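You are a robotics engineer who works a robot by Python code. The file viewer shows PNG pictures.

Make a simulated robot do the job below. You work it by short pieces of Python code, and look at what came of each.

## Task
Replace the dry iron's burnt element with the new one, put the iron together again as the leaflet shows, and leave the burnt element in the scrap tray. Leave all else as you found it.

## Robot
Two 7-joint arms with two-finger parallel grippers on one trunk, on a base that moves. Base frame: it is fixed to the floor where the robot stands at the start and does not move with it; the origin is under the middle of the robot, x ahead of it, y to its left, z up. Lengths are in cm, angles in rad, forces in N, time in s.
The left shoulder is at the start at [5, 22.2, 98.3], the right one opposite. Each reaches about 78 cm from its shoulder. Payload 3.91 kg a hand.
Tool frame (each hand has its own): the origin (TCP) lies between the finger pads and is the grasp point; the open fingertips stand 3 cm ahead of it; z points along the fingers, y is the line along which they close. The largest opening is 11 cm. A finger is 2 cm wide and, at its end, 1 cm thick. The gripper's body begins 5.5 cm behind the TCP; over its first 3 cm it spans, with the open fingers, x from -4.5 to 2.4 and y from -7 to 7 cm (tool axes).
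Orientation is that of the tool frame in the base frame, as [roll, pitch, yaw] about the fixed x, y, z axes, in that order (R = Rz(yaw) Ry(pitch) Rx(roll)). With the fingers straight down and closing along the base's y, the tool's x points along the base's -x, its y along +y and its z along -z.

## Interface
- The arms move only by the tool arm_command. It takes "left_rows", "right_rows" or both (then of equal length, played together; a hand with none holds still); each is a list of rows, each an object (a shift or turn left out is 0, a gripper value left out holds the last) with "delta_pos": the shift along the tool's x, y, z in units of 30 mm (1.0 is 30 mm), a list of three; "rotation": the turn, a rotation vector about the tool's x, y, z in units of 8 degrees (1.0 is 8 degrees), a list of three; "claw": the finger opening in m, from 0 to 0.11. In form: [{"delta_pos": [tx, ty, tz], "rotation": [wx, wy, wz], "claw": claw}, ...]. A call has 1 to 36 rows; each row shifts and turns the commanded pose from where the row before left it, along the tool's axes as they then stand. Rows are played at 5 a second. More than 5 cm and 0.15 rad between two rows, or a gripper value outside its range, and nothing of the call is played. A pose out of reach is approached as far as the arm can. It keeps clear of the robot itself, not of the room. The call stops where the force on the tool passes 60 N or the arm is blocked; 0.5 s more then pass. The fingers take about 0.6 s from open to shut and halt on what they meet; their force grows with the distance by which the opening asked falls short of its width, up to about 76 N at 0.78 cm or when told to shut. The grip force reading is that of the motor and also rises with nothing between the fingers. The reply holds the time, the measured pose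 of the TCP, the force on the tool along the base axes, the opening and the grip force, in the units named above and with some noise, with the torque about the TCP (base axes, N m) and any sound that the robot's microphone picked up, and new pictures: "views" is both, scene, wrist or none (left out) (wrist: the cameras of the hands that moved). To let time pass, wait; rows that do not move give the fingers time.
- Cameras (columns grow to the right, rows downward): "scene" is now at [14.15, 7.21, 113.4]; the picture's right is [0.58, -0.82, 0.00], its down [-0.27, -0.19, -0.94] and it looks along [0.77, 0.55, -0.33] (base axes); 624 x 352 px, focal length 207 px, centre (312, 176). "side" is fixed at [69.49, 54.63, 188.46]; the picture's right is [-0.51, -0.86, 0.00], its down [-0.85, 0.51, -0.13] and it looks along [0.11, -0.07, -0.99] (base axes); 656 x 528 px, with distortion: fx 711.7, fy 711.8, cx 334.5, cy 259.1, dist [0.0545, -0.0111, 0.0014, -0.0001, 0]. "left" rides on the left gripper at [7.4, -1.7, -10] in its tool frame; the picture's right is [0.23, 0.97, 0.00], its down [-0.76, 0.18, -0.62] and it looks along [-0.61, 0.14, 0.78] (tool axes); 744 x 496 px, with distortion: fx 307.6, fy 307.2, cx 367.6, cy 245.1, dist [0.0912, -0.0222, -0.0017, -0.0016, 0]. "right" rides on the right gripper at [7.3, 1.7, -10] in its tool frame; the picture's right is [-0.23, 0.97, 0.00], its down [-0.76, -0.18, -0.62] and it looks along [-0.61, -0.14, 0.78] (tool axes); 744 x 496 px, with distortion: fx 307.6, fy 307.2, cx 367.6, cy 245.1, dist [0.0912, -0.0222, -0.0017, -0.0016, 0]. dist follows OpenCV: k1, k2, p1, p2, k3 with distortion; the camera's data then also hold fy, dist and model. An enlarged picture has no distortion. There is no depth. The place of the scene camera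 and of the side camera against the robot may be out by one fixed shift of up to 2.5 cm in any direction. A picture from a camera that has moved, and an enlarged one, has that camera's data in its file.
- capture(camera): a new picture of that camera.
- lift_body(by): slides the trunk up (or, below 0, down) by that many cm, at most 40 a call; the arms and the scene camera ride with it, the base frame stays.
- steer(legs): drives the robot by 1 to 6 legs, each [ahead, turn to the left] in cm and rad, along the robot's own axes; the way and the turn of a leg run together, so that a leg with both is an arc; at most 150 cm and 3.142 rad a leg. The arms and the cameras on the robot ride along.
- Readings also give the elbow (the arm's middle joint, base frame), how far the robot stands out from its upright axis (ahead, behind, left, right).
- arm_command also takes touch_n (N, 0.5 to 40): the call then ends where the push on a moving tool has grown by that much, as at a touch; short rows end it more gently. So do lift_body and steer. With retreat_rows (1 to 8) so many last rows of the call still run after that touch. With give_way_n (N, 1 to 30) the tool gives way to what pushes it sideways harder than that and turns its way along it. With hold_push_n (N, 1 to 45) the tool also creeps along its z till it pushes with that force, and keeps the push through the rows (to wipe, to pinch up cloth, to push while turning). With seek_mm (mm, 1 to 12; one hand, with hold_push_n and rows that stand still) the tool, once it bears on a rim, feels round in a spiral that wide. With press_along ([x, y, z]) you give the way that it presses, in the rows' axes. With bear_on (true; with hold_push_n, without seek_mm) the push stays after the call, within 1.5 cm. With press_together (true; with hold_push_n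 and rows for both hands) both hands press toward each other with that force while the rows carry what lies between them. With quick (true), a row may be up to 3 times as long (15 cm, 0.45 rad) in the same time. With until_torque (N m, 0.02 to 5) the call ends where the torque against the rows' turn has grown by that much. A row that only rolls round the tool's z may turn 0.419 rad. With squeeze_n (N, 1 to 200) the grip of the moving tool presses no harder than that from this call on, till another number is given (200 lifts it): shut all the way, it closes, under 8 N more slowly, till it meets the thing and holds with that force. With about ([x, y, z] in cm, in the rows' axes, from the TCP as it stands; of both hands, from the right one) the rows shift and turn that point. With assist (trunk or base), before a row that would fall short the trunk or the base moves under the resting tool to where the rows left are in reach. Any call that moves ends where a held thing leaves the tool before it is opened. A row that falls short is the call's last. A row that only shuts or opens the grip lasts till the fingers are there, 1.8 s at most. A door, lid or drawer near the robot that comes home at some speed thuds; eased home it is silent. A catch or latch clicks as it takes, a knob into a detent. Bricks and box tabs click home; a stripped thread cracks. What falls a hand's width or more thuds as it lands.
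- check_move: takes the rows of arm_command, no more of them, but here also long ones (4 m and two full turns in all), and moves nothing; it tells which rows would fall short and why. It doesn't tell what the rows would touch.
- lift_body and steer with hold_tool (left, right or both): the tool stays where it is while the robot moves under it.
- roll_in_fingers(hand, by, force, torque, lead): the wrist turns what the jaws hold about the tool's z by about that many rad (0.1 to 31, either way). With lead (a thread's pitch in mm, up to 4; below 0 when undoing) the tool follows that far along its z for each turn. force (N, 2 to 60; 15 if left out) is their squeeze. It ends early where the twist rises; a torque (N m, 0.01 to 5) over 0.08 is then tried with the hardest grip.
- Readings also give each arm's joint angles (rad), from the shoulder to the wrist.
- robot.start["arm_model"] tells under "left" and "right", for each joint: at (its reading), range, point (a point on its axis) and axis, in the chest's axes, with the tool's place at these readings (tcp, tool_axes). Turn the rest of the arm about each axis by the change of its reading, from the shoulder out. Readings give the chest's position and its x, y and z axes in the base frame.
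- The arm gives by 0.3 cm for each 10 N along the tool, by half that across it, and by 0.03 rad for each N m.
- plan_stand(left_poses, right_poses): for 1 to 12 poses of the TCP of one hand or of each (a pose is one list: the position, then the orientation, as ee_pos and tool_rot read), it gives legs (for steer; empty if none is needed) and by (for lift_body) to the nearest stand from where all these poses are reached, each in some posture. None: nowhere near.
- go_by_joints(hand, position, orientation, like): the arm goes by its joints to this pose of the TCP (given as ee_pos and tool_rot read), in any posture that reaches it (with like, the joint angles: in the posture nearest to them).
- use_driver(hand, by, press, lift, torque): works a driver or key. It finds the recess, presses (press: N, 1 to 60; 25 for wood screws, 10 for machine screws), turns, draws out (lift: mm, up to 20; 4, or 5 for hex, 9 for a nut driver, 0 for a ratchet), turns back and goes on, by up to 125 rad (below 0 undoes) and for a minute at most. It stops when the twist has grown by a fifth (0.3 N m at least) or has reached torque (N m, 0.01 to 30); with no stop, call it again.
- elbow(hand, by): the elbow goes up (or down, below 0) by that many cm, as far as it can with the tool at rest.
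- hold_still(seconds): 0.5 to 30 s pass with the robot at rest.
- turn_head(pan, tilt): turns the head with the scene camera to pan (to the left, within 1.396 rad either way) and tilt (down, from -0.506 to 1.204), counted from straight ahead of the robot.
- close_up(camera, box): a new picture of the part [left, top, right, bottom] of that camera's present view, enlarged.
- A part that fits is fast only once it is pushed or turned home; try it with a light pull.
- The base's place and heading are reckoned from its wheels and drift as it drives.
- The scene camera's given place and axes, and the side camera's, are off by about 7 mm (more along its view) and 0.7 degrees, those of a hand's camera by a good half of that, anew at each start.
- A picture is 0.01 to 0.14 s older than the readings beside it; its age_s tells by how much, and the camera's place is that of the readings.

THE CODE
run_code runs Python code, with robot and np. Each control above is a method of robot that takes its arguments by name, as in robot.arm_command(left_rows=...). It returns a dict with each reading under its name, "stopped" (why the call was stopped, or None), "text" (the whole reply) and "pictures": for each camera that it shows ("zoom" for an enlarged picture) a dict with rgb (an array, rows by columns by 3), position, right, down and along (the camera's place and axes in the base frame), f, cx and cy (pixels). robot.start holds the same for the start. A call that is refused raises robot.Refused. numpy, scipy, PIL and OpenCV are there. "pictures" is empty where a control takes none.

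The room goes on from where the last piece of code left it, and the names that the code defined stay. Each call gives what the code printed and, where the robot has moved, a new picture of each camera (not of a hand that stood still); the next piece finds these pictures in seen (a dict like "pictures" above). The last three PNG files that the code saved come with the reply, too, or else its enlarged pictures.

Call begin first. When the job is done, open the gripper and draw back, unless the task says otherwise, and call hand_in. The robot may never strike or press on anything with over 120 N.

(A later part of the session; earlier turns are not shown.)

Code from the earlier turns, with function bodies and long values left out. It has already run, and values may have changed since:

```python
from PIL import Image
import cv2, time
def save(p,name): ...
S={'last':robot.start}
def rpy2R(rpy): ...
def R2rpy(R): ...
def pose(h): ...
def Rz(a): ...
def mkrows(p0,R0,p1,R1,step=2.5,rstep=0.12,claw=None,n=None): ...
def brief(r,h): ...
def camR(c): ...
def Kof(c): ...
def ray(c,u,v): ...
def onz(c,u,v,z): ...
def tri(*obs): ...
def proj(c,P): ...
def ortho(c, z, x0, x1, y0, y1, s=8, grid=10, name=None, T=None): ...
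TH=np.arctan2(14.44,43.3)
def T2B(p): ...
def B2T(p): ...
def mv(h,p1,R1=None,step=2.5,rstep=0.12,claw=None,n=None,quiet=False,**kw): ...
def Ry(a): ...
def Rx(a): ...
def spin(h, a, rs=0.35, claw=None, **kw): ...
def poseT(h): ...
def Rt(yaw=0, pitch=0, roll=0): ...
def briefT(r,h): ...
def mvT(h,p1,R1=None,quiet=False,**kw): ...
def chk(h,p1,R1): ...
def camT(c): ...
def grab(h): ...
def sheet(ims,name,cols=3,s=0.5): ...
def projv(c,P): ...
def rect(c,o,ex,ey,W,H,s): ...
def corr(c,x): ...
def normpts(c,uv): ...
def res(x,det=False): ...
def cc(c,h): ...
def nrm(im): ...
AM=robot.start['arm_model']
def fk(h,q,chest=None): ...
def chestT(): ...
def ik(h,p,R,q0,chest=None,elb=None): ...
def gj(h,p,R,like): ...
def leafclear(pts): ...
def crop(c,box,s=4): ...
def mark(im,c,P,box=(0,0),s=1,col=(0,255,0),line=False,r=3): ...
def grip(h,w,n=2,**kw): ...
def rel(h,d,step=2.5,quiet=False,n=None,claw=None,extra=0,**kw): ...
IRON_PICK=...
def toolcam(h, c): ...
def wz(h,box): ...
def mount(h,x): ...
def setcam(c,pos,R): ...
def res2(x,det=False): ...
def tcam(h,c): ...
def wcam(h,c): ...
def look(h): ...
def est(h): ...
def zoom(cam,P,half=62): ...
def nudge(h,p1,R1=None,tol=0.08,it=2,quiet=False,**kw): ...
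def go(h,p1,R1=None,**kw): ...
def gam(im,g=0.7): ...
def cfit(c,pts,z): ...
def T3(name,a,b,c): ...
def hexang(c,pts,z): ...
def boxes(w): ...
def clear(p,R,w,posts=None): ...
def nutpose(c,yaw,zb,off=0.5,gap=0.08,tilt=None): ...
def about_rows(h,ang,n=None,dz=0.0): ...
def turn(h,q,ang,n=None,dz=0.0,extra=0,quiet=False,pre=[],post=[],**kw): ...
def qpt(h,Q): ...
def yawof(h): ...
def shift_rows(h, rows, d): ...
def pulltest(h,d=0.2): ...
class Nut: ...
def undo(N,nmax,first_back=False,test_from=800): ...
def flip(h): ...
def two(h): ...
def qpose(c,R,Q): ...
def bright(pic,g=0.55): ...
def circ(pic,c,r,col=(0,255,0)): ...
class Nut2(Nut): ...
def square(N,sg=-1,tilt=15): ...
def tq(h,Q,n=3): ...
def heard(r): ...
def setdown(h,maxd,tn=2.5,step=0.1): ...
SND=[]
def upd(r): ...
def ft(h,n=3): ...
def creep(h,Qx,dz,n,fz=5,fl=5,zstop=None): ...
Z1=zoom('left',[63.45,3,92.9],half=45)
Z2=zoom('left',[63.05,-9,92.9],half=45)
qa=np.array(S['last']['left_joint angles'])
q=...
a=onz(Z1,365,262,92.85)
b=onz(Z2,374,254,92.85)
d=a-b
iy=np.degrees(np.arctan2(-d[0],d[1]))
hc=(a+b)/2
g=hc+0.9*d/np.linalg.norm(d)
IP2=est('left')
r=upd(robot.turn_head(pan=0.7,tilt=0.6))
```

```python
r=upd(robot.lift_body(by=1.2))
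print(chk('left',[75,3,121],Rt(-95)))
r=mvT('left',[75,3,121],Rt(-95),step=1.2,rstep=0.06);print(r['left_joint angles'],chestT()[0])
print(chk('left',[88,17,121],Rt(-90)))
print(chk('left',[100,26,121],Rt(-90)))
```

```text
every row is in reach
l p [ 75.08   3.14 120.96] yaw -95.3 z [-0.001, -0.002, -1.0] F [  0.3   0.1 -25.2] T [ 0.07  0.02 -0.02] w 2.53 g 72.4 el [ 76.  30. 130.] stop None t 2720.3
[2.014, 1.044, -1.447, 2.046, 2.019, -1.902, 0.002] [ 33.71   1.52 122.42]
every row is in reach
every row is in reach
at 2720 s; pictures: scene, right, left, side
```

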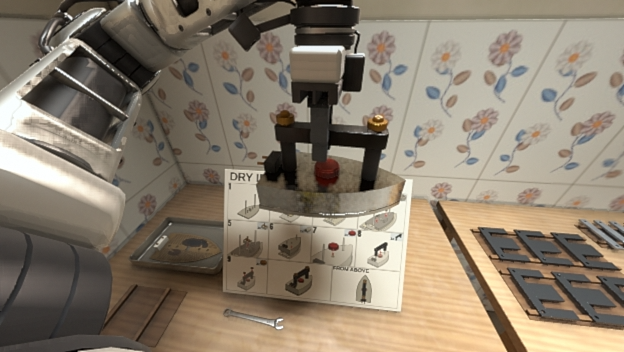

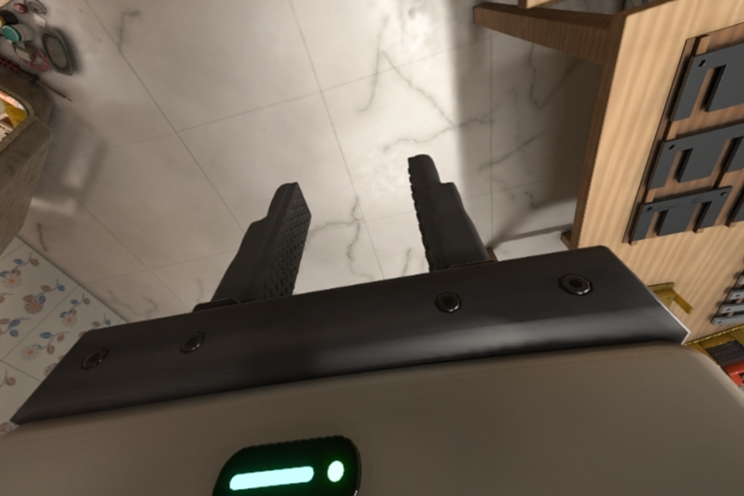

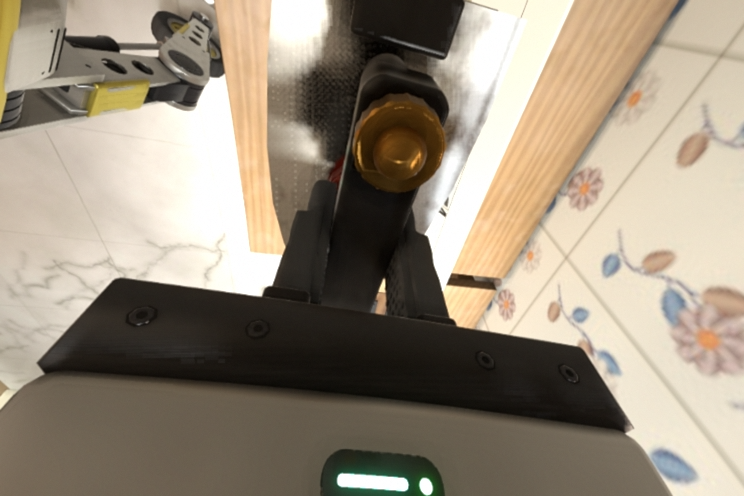

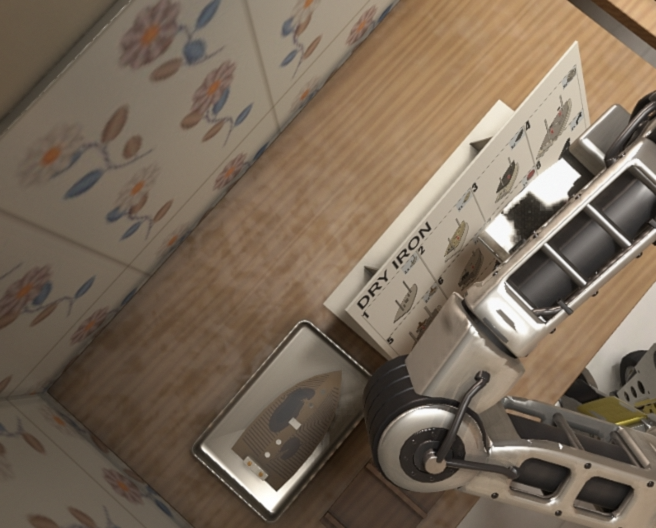

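```python
r=mvT('left',[88,16.8,121],Rt(-92),step=1.0,rstep=0.06,touch_n=12);print(r['left_joint angles'],chestT()[0])
if not r['stopped']:
    r=mvT('left',[100.5,26,121],Rt(-90),step=1.0,rstep=0.06,touch_n=12);print(r['left_joint angles'],chestT()[0])
q=np.array(r['left_joint angles']);cp,cR=chestT()
for cz in (118,116,114):
  for el in ([76,32,120],[74,28,130],[76,40,115]):
    ch=(np.array([cp[0],cp[1],cz]),cR)
    qq,e=ik('left',np.array([103.9,26.2,90.6]),Rt(-90),q,ch,elb=np.array(el));pts=fk('left',qq,ch)[2]
    print(cz,el,qq,round(e,2),pts[3],round(leafclear(pts),1))
print(robot.start['pictures'].keys())
save(robot.start['pictures']['side'],'a.png')
```

```text
l p [ 88.08  16.75 121.07] yaw -91.9 z [0.001, 0.005, -1.0] F [  0.4  -0.7 -25.2] T [ 0.01 -0.03 -0.01] w 2.53 g 72.8 el [ 72.  37. 128.] stop None t 2729.1
[2.166, 1.316, -1.684, 1.684, 1.778, -2.014, -0.628] [ 33.79   1.4  122.49]
l p [100.53  26.04 120.73] yaw -90.2 z [-0.003, -0.006, -1.0] F [  0.3   0.1 -24.9] T [ 0.05 -0.04 -0.01] w 2.53 g 73.0 el [ 75.  33. 129.] stop None t 2736.1
[2.049, 1.15, -1.658, 0.932, 1.52, -1.967, -1.237] [ 33.78   1.5  122.72]
118 [76, 32, 120] [ 1.71  1.07 -2.25  0.83  2.01 -1.22 -1.35] 0.0 [ 76.85  30.46 118.74] 8.7
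118 [74, 28, 130] [ 1.83  1.01 -2.56  0.83  2.24 -1.14 -1.4 ] 0.0 [ 77.33  29.16 120.5 ] 9.5
118 [76, 40, 115] [ 1.33  1.13 -1.49  0.83  1.59 -1.4  -1.3 ] 0.01 [ 75.99  31.72 114.55] 6.8
116 [76, 32, 120] [ 1.84  1.06 -2.41  0.85  2.09 -1.22 -1.35] 0.0 [ 76.77  30.39 118.53] 8.6
116 [74, 28, 130] [ 1.89  1.02 -2.56  0.85  2.2  -1.18 -1.38] 0.0 [ 76.98  29.71 119.43] 9.0
116 [76, 40, 115] [ 1.46  1.14 -1.64  0.85  1.64 -1.41 -1.29] 0.01 [ 75.98  32.03 114.1 ] 6.7
114 [76, 32, 120] [ 1.95  1.04 -2.55  0.87  2.16 -1.23 -1.36] 0.0 [ 76.64  30.19 118.23] 8.4
114 [74, 28, 130] [ 1.95  1.04 -2.56  0.87  2.17 -1.23 -1.37] 0.0 [ 76.65  30.15 118.29] 8.4
114 [76, 40, 115] [ 1.59  1.15 -1.78  0.87  1.7  -1.42 -1.29] 0.01 [ 75.95  32.2  113.65] 6.5
dict_keys(['scene', 'right', 'left', 'side'])
at 2736 s; pictures: scene, left, side, a.png
```

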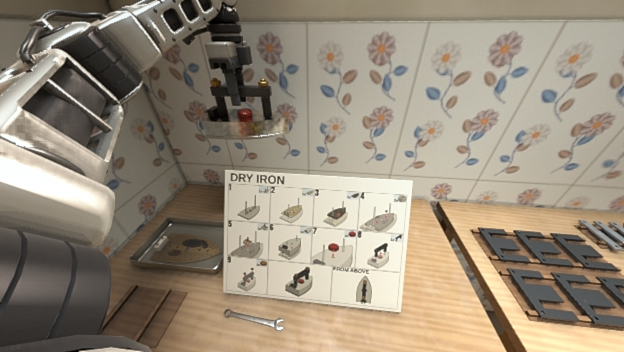

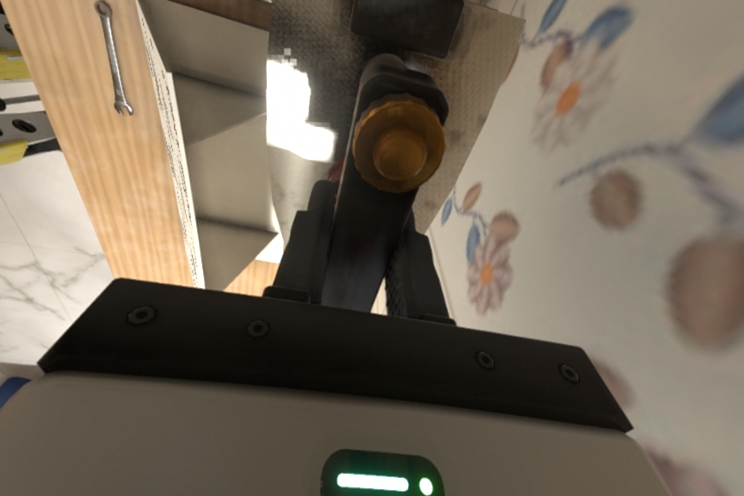

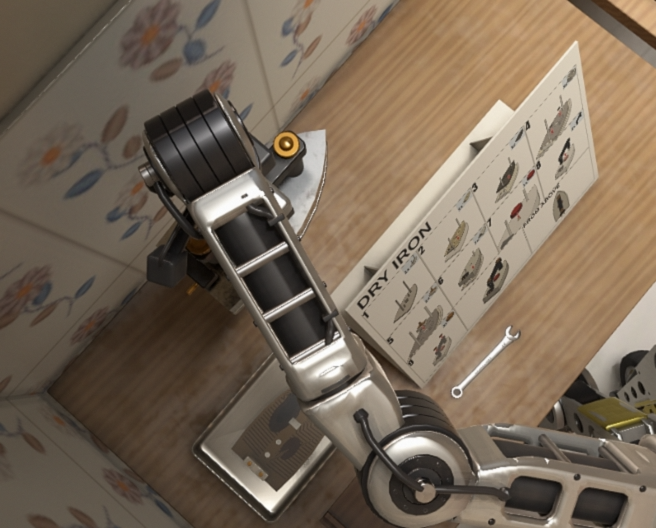

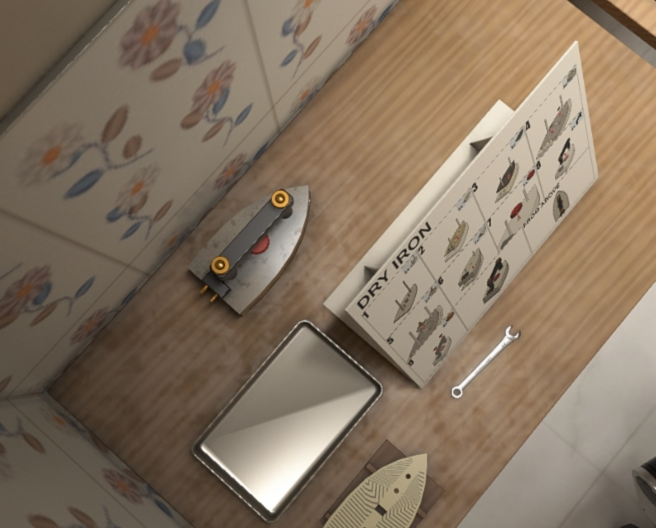

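```python
def lc_():
    q=np.array(S['last']['left_joint angles']);pts=fk('left',q)[2];print('q',q,'elb',pts[3],'clear %.1f'%leafclear(pts),'chest',chestT()[0]);return leafclear(pts)
r=upd(robot.lift_body(by=-4));briefT(r,'left');lc_()
print(chk('left',[103,26.2,103],Rt(-90)))
r=mvT('left',[103,26.2,103],Rt(-90),step=1.0,touch_n=12);lc_()
r=upd(robot.elbow(hand='left',by=4));briefT(r,'left');lc_()
print(chk('left',[103.9,26.2,90.4],Rt(-90)))
```

```text
l p [100.45  26.05 117.02] yaw -90.2 z [-0.005, -0.006, -1.0] F [ -0.1  -0.4 -25.7] T [ 0.09 -0.01  0.01] w 2.53 g 72.6 el [ 74.  33. 126.] stop None t 2737.2
q [ 2.1   1.15 -1.74  0.93  1.56 -1.95 -1.24] elb [ 74.61  33.03 125.48] clear 22.6 chest [ 33.81   1.52 118.84]
every row is in reach
l p [102.93  26.37 102.83] yaw -90.1 z [0.003, 0.001, -1.0] F [  0.3  -0.2 -25.7] T [ 0.03  0.01 -0.02] w 2.53 g 73.1 el [ 74.  34. 121.] stop None t 2744.0
q [ 1.76  1.2  -1.75  0.97  1.62 -1.6  -1.24] elb [ 75.08  33.63 120.75] clear 15.2 chest [ 33.84   1.52 118.89]
l p [102.94  26.37 102.83] yaw -90.1 z [0.001, 0.001, -1.0] F [  0.1  -0.3 -25. ] T [ 0.03  0.01 -0.02] w 2.53 g 72.7 el [ 75.  33. 124.] stop None t 2745.3
q [ 2.1   1.13 -2.35  0.96  1.91 -1.46 -1.28] elb [ 74.85  32.87 124.22] clear 16.9 chest [ 33.69   1.56 118.51]
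every row is in reach
at 2745 s; pictures: scene, right, left, side
```

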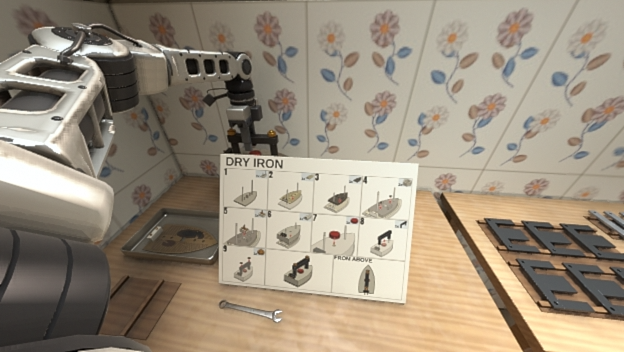

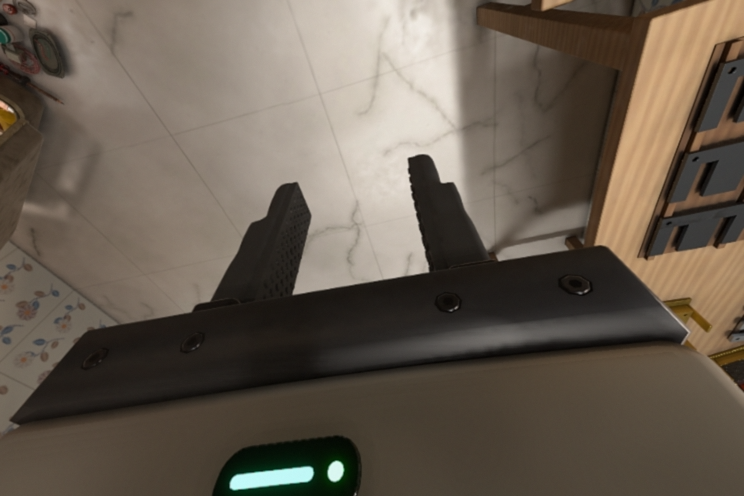

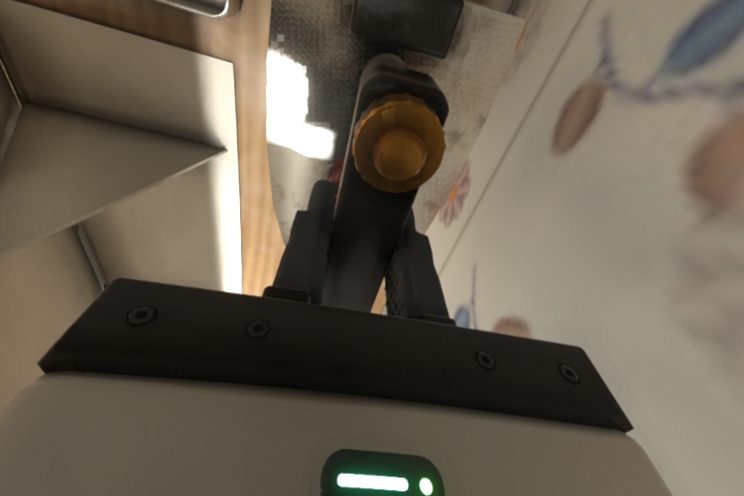

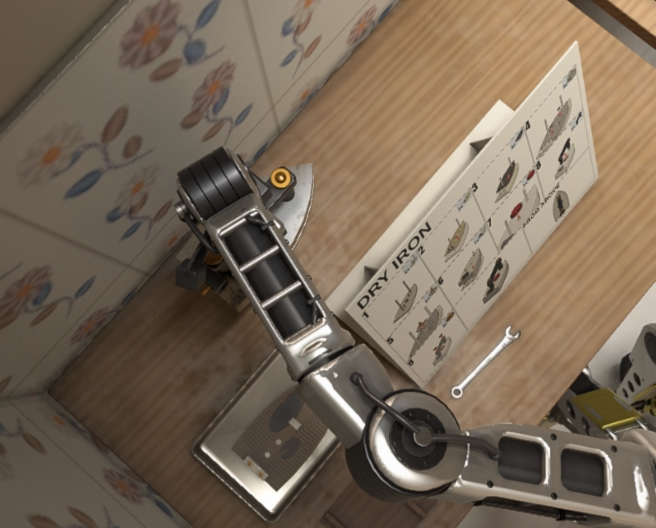

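```python
r=mvT('left',[103.7,26.2,96],Rt(-90),step=0.8,touch_n=12);c=lc_()
if c>10.5 and not r['stopped']:
    r=mvT('left',[103.9,26.2,91.8],Rt(-90),step=0.6,touch_n=12);lc_()
now=robot.capture(camera='side')['pictures']['side']['rgb'];st=robot.start['pictures']['side']['rgb']
def cr(im,b=(160,150,370,340),s=3): return cv2.resize(im[b[1]:b[3],b[0]:b[2]],None,fx=s,fy=s,interpolation=cv2.INTER_CUBIC)
Image.fromarray(np.hstack([cr(st),cr(now)])).save('a.png')
Zs=zoom('scene',[86.4,26,108],half=60);save(Zs,'b.png')
```

```text
l p [103.81  26.15  96.03] yaw -90.1 z [0.005, 0.001, -1.0] F [  0.3   0.4 -24.7] T [ 0.06 -0.   -0.02] w 2.53 g 73.1 el [ 76.  32. 121.] stop None t 2748.5
q [ 1.84  1.12 -2.2   0.9   1.91 -1.34 -1.3 ] elb [ 76.04  31.86 120.91] clear 12.1 chest [ 33.78   1.54 118.42]
l p [104.    26.12  91.89] yaw -89.6 z [-0.001, 0.002, -1.0] F [  0.4   0.5 -25.4] T [ 0.06 -0.01  0.02] w 2.53 g 72.9 el [ 76.  31. 119.] stop None t 2750.8
q [ 1.7   1.09 -2.17  0.85  1.95 -1.25 -1.32] elb [ 76.61  30.96 119.09] clear 9.4 chest [ 33.77   1.54 118.42]
at 2751 s; pictures: scene, left, side, a.png, b.png
```

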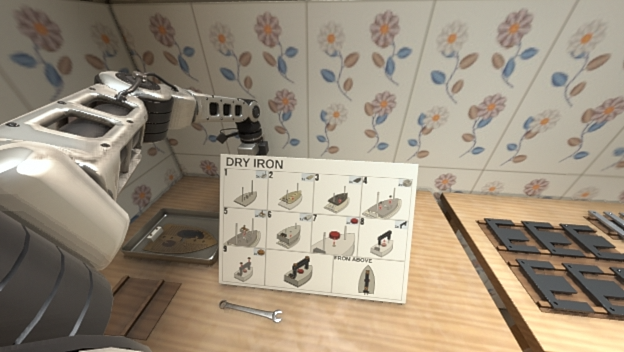

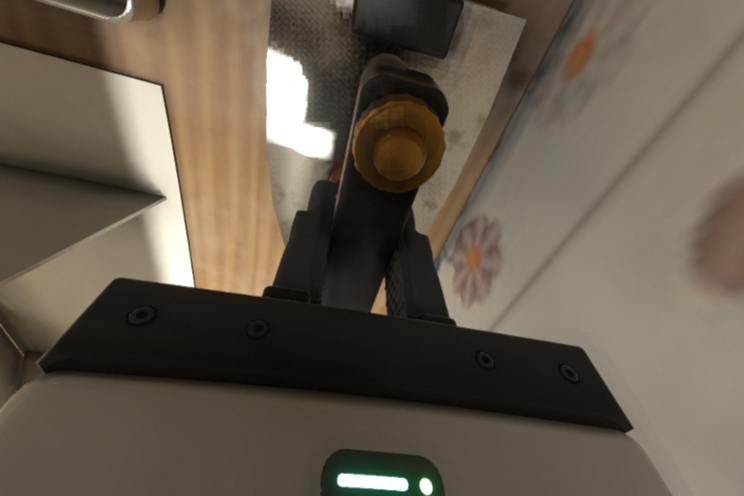

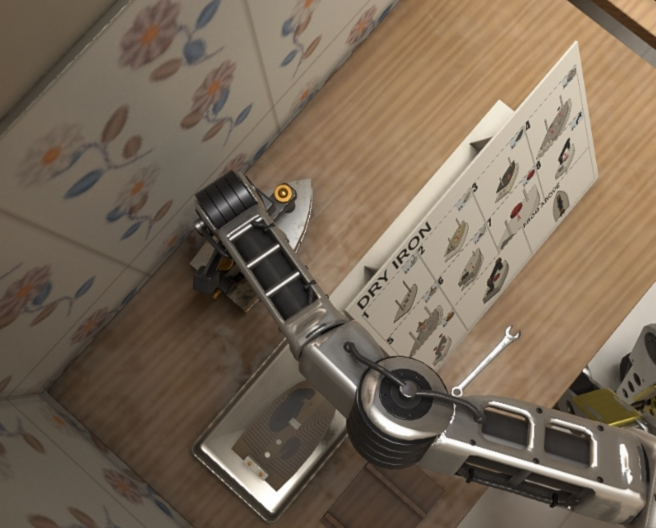

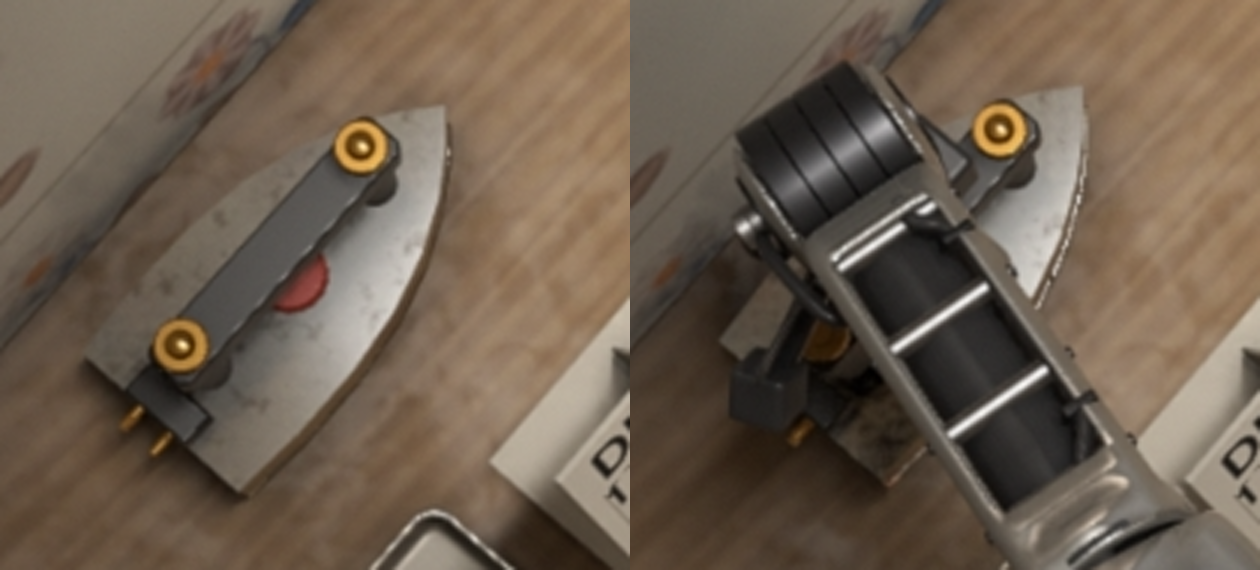

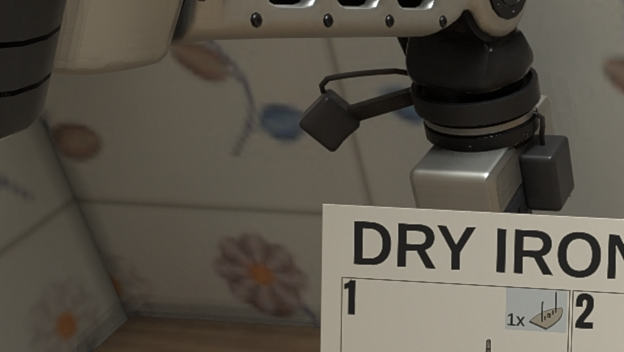

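```python
r=rel('left',[-0.15,0.7,-0.4],step=0.4)
r=rel('left',[0,0,-1.3],step=0.1,touch_n=10)
f,t=ft('left',1);print(f,t);lc_()
for i in range(10):
    if f[2]>-2.5: break
    r=rel('left',[0,0,-0.12],n=1,extra=2,quiet=True);f,t=ft('left',1);print(poseT('left')[0],f,t)
print(SND)
```

```text
l p [103.71  26.82  91.51] yaw -89.6 z [-0.001, -0.0, -1.0] F [ -0.3   0.6 -24.8] T [0.03 0.03 0.03] w 2.53 g 72.1 el [ 76.  31. 119.] stop None t 2752.1
l p [103.81  26.84  90.7 ] yaw -89.6 z [-0.003, 0.002, -1.0] F [  1.4   2.1 -17.4] T [ 0.02  0.16 -0.05] w 2.53 g 72.8 el [ 76.  31. 119.] stop None t 2754.9
[  1.37   1.81 -17.32] [ 0.08 -0.23 -0.04]
q [ 1.65  1.09 -2.16  0.81  1.97 -1.23 -1.35] elb [ 76.62  30.78 118.45] clear 8.6 chest [ 33.7    1.51 118.46]
[103.79  26.81  90.7 ] [  1.36   2.68 -15.09] [-0.16  0.3  -0.11]
[103.77  26.82  90.71] [  1.49   0.66 -12.76] [ 0.33  0.23 -0.03]
[103.76  26.81  90.7 ] [  2.63   0.09 -10.58] [ 0.03  0.37 -0.02]
[103.74  26.77  90.66] [ 2.75  2.43 -6.32] [-0.16  0.36 -0.02]
[103.74  26.77  90.65] [-0.15  2.64 -3.29] [ 0.44 -0.47 -0.01]
[103.7   26.76  90.65] [ 2.1   2.5  -0.96] [ 0.4   0.41 -0.05]
[(1936.7, 'heard: snap, pop'), (2047.3, 'heard: pop'), (2114.8, 'heard: snap'), (2234.5, 'heard: snap')]
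at 2763 s; pictures: scene, left, side
```

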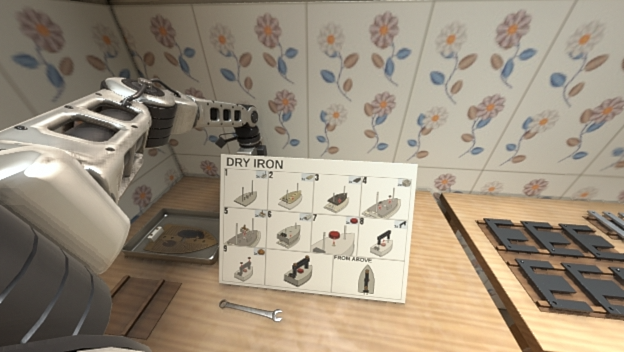

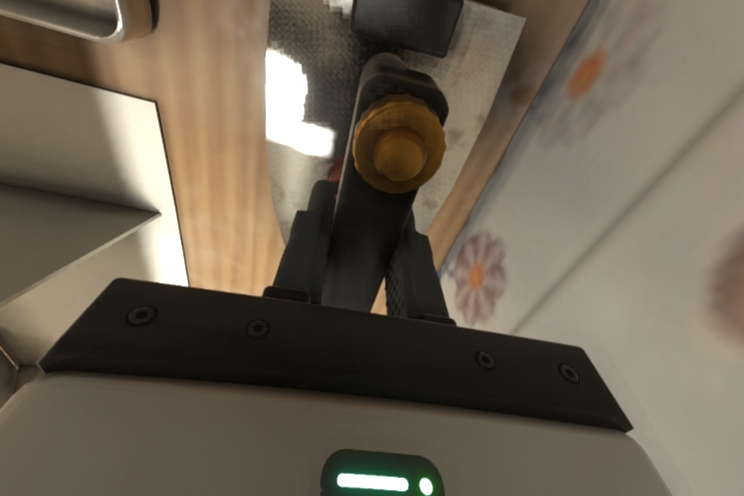

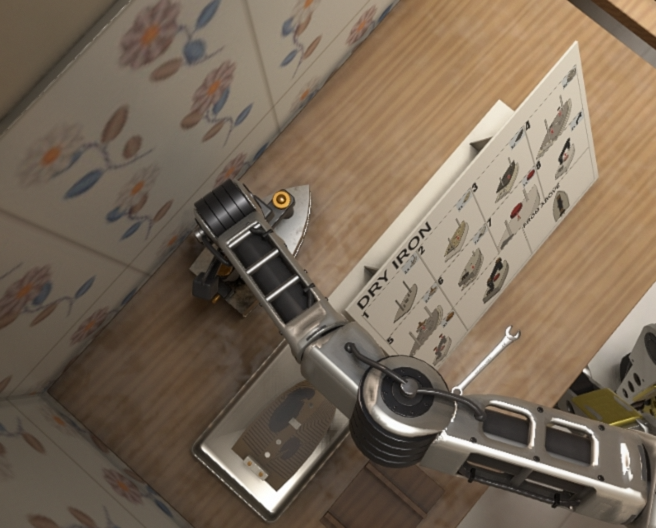

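```python
print(poseT('left'))
r=grip('left',0.06)
print(ft('left'))
r=rel('left',[0,0,12])
print(poseT('left')); print(ft('left')); lc_()
print(SND[-5:])
```

```text
(array([103.7 ,  26.76,  90.65]), array([[-0.01,  1.  ,  0.  ],
       [ 1.  ,  0.01, -0.  ],
       [-0.  ,  0.  , -1.  ]]))
l p [103.47  26.94  90.43] yaw -89.5 z [0.002, -0.001, -1.0] F [-0.2  0.4  1. ] T [ 0.03 -0.   -0.01] w 6.01 g 0.1 el [ 76.  31. 119.] stop None t 2765.7
(array([-0.1 ,  0.11, -0.28]), array([0.01, 0.01, 0.01]))
l p [103.83  26.89 101.44] yaw -89.5 z [0.002, -0.001, -1.0] F [0.9 0.5 0.3] T [0.   0.03 0.03] w 6.01 g 0.1 el [ 75.  32. 122.] stop None t 2768.7
(array([103.83,  26.89, 101.44]), array([[-0.01,  1.  ,  0.  ],
       [ 1.  ,  0.01, -0.  ],
       [-0.  ,  0.  , -1.  ]]))
(array([ 0.02, -0.01, -0.05]), array([-0.  ,  0.  , -0.01]))
q [ 1.93  1.13 -2.15  0.86  1.85 -1.48 -1.32] elb [ 75.46  31.92 122.49] clear 15.4 chest [ 33.53   1.35 118.49]
[(1936.7, 'heard: snap, pop'), (2047.3, 'heard: pop'), (2114.8, 'heard: snap'), (2234.5, 'heard: snap')]
at 2770 s; pictures: scene, left, side
```

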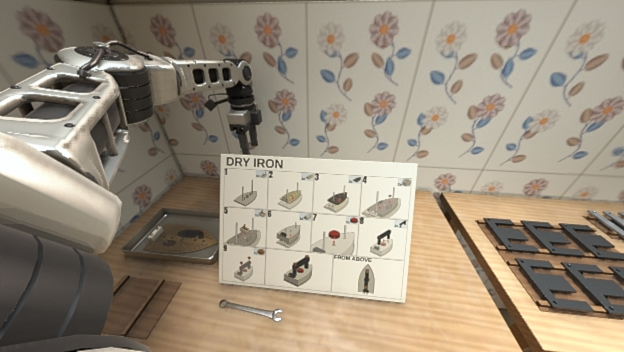

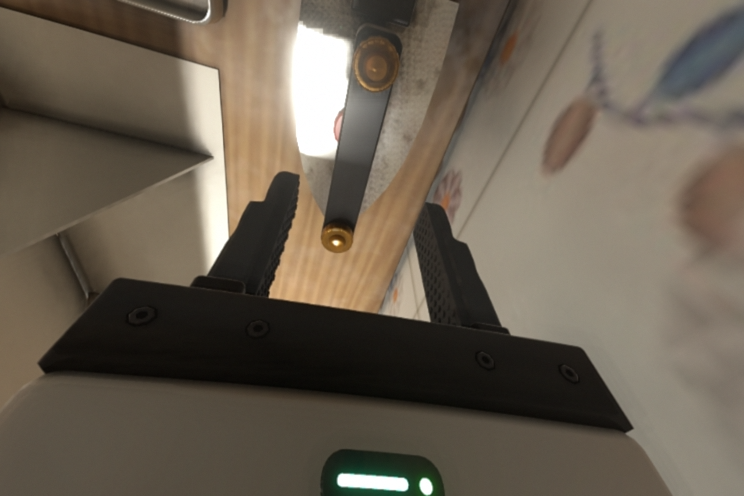

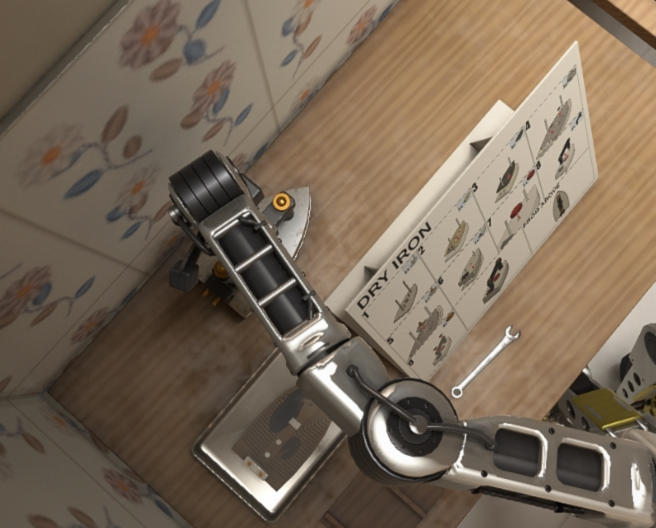

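```python
print(chk('left',[100.5,26,118],Rt(-90)))
r=mvT('left',[100.5,26,118],Rt(-90))
lc_()
print(chk('left',[88,17,119],Rt(-92)))
print(chk('left',[75,3,119],Rt(-95)))
```

```text
every row is in reach
l p [100.26  26.04 118.09] yaw -90.0 z [0.001, -0.0, -1.0] F [-0.5 -0.2  0.4] T [ 0.    0.03 -0.01] w 6.01 g 0.1 el [ 74.  33. 128.] stop None t 2772.3
q [ 2.29  1.1  -2.07  0.89  1.71 -1.88 -1.26] elb [ 73.76  32.5  127.89] clear 24.7 chest [ 33.53   1.42 118.63]
every row is in reach
every row is in reach
at 2772 s; pictures: scene, left, side
```

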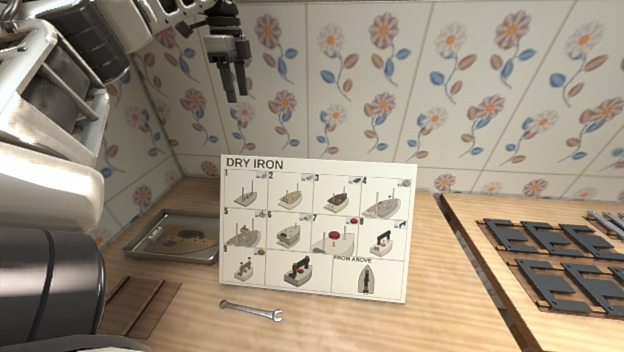

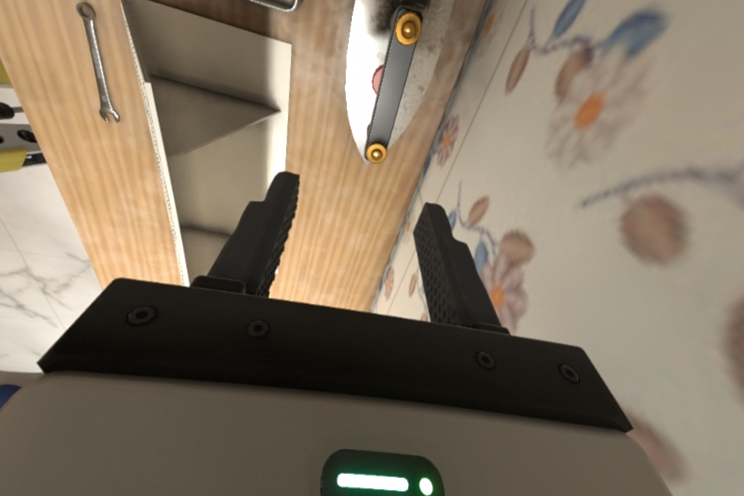

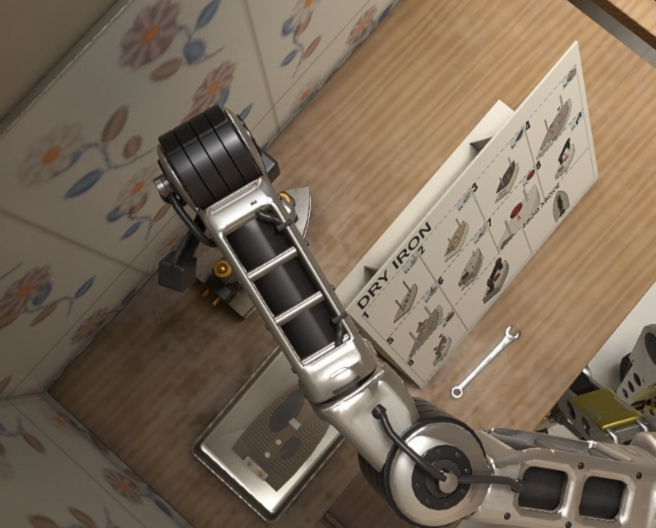

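```python
r=mvT('left',[88,17,119],Rt(-92)); lc_()
r=mvT('left',[75,3,119],Rt(-95)); lc_()
print(SND[-3:])
from PIL import Image
p=robot.capture(camera='side')['pictures']['side']['rgb']
s=robot.start['pictures']['side']['rgb']
Image.fromarray(np.hstack([s,p]).astype('uint8')).save('a.png')
```

```text
l p [ 88.24  17.11 118.9 ] yaw -91.9 z [0.002, 0.002, -1.0] F [ 0.9 -0.7 -0.3] T [ 0.   -0.02  0.  ] w 6.01 g 0.2 el [ 71.  37. 126.] stop None t 2774.2
q [ 2.46  1.27 -2.    1.63  1.85 -1.98 -0.67] elb [ 71.09  36.9  126.12] clear 25.6 chest [ 33.62   1.45 118.42]
l p [ 74.79   2.97 119.01] yaw -95.0 z [-0.0, 0.003, -1.0] F [ 1.  -0.1  0.2] T [-0.01  0.03  0.01] w 6.01 g 0.1 el [ 72.  31. 132.] stop None t 2776.3
q [ 2.47  0.98 -1.94  2.    2.17 -1.74 -0.11] elb [ 72.45  31.07 132.26] clear 29.5 chest [ 33.5    1.47 118.57]
[(2047.3, 'heard: pop'), (2114.8, 'heard: snap'), (2234.5, 'heard: snap')]
at 2776 s; pictures: scene, left, side, a.png
```

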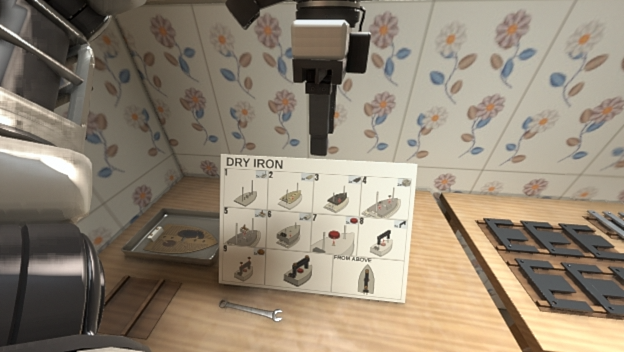

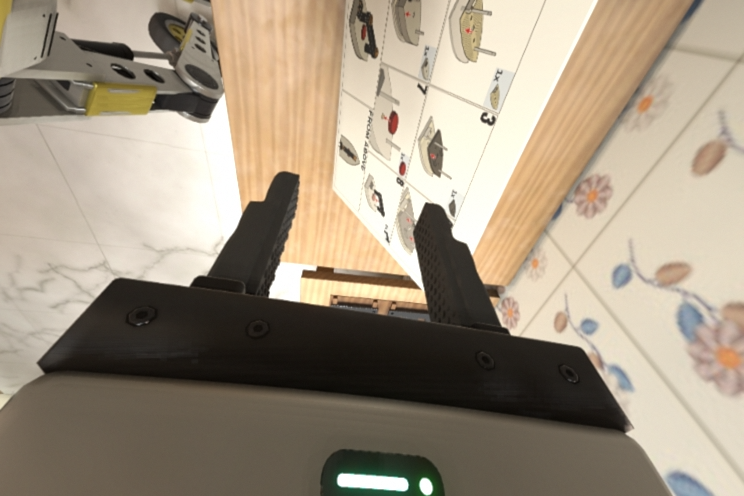

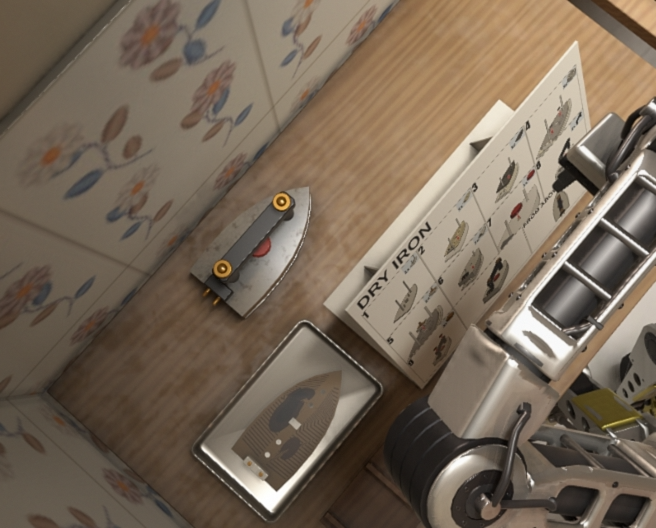

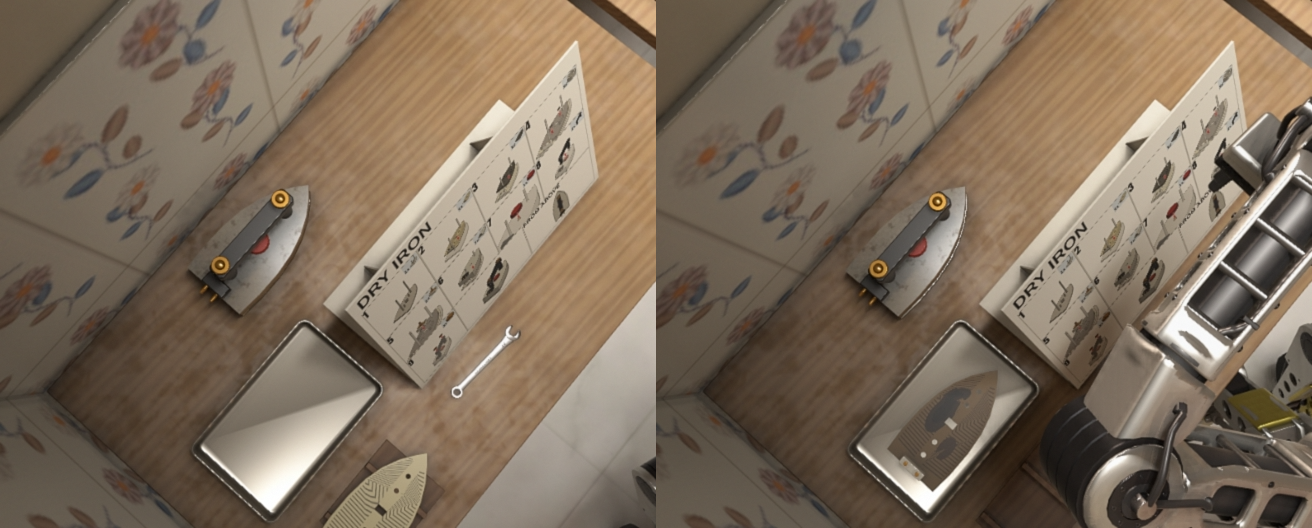

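```python
z=robot.close_up(camera='side',box=[170,165,340,335])['pictures']['zoom']['rgb']
s=robot.start['pictures']['side']['rgb'][165:335,170:340]
s=np.array(Image.fromarray(s.astype('uint8')).resize((z.shape[1],z.shape[0]),Image.BICUBIC))
g=lambda a:(255*(a/255.)**0.7).astype('uint8')
Image.fromarray(np.hstack([g(s),g(z)])).save('a.png')
z2=robot.close_up(camera='side',box=[180,310,400,528])['pictures']['zoom']['rgb']
Image.fromarray(g(z2)).save('b.png')
```

```text
at 2776 s; pictures: a.png, b.png
```

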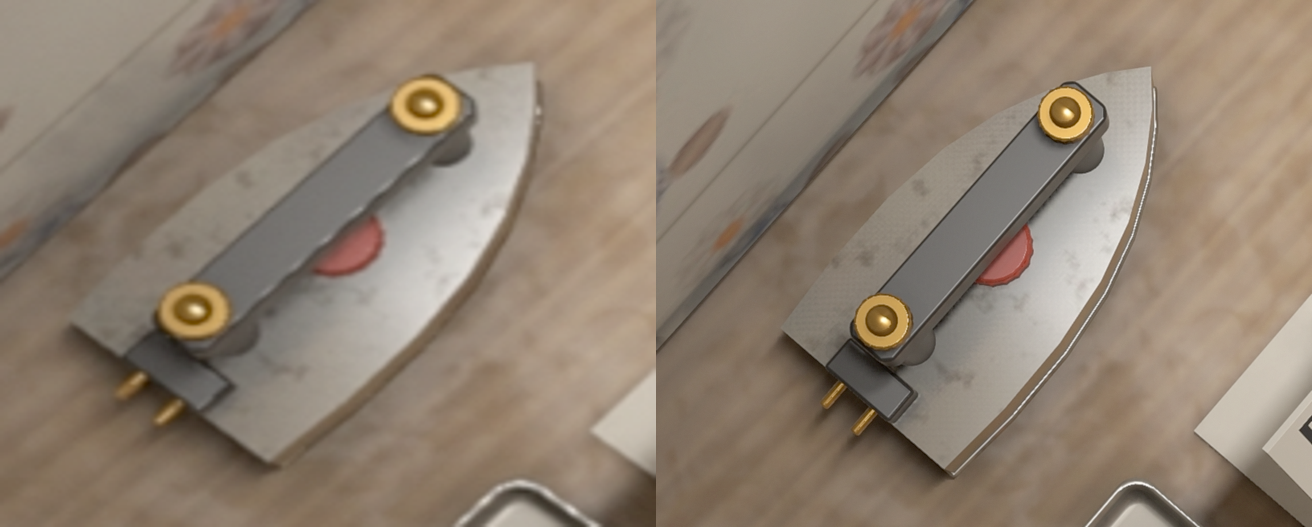

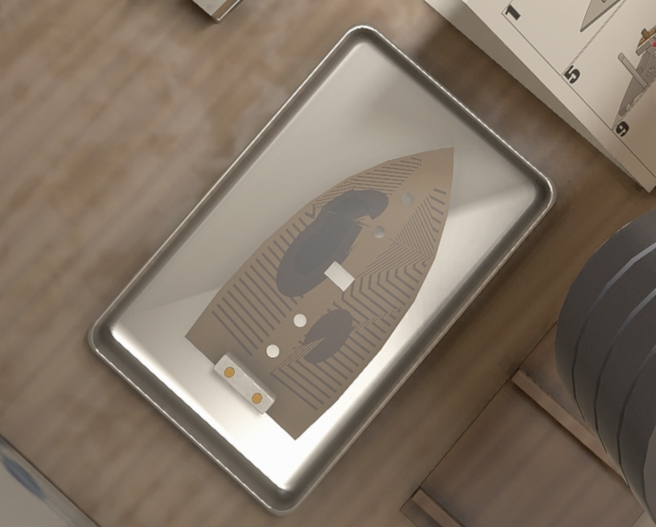

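```python
p=robot.capture(camera='side')['pictures']['side']['rgb']
s=robot.start['pictures']['side']['rgb']
f=lambda a:g(np.array(Image.fromarray(a[170:330,175:335].astype('uint8')).resize((640,640),Image.BICUBIC)))
Image.fromarray(np.hstack([f(s),f(p)])).save('a.png')
r=robot.hold_still(seconds=3)
print(r['text'][:1800])
```

```text
clock: 2779.3
left_ee_pos: [70.02, 26.45, 119.0]
left_tool_rot: [-3.139, -0.001, 1.804]
left_force: [0.1, 0.1, 0.4]
left_mean force: [-0.08, 0.08, -0.12]
left_torque: [-0.04, 0.02, -0.01]
left_width: 6.01
left_grip_force: 0.1
left_joint angles: [2.471, 0.984, -1.944, 2.0, 2.168, -1.738, -0.113]
left_elbow: [58.79, 52.66, 132.41]
right_ee_pos: [45.34, -22.07, 111.62]
right_tool_rot: [3.138, -0.003, 1.85]
right_force: [1.0, -0.9, 1.3]
right_mean force: [0.02, -0.03, -0.13]
right_torque: [0.02, -0.03, 0.01]
right_width: 4.98
right_grip_force: 0.0
right_joint angles: [1.74, 1.552, -1.115, 2.508, -1.04, 1.916, -1.044]
right_elbow: [25.48, -39.96, 119.67]
trunk travel left (down, up): [-42.7, 5.5]
robot x, y, heading: [31.26, 11.78, -0.248]
stands out: [40.1, 29.3, 52.8, 58.1]
chest position: [31.31, 11.98, 118.57]
chest axes: [[0.9692, -0.2463, 0.0], [0.2463, 0.9692, 0.0], [0.0, 0.0, 1.0]]
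head pan, tilt: [0.702, 0.6]
at 2779 s; pictures: scene, side, a.png
```

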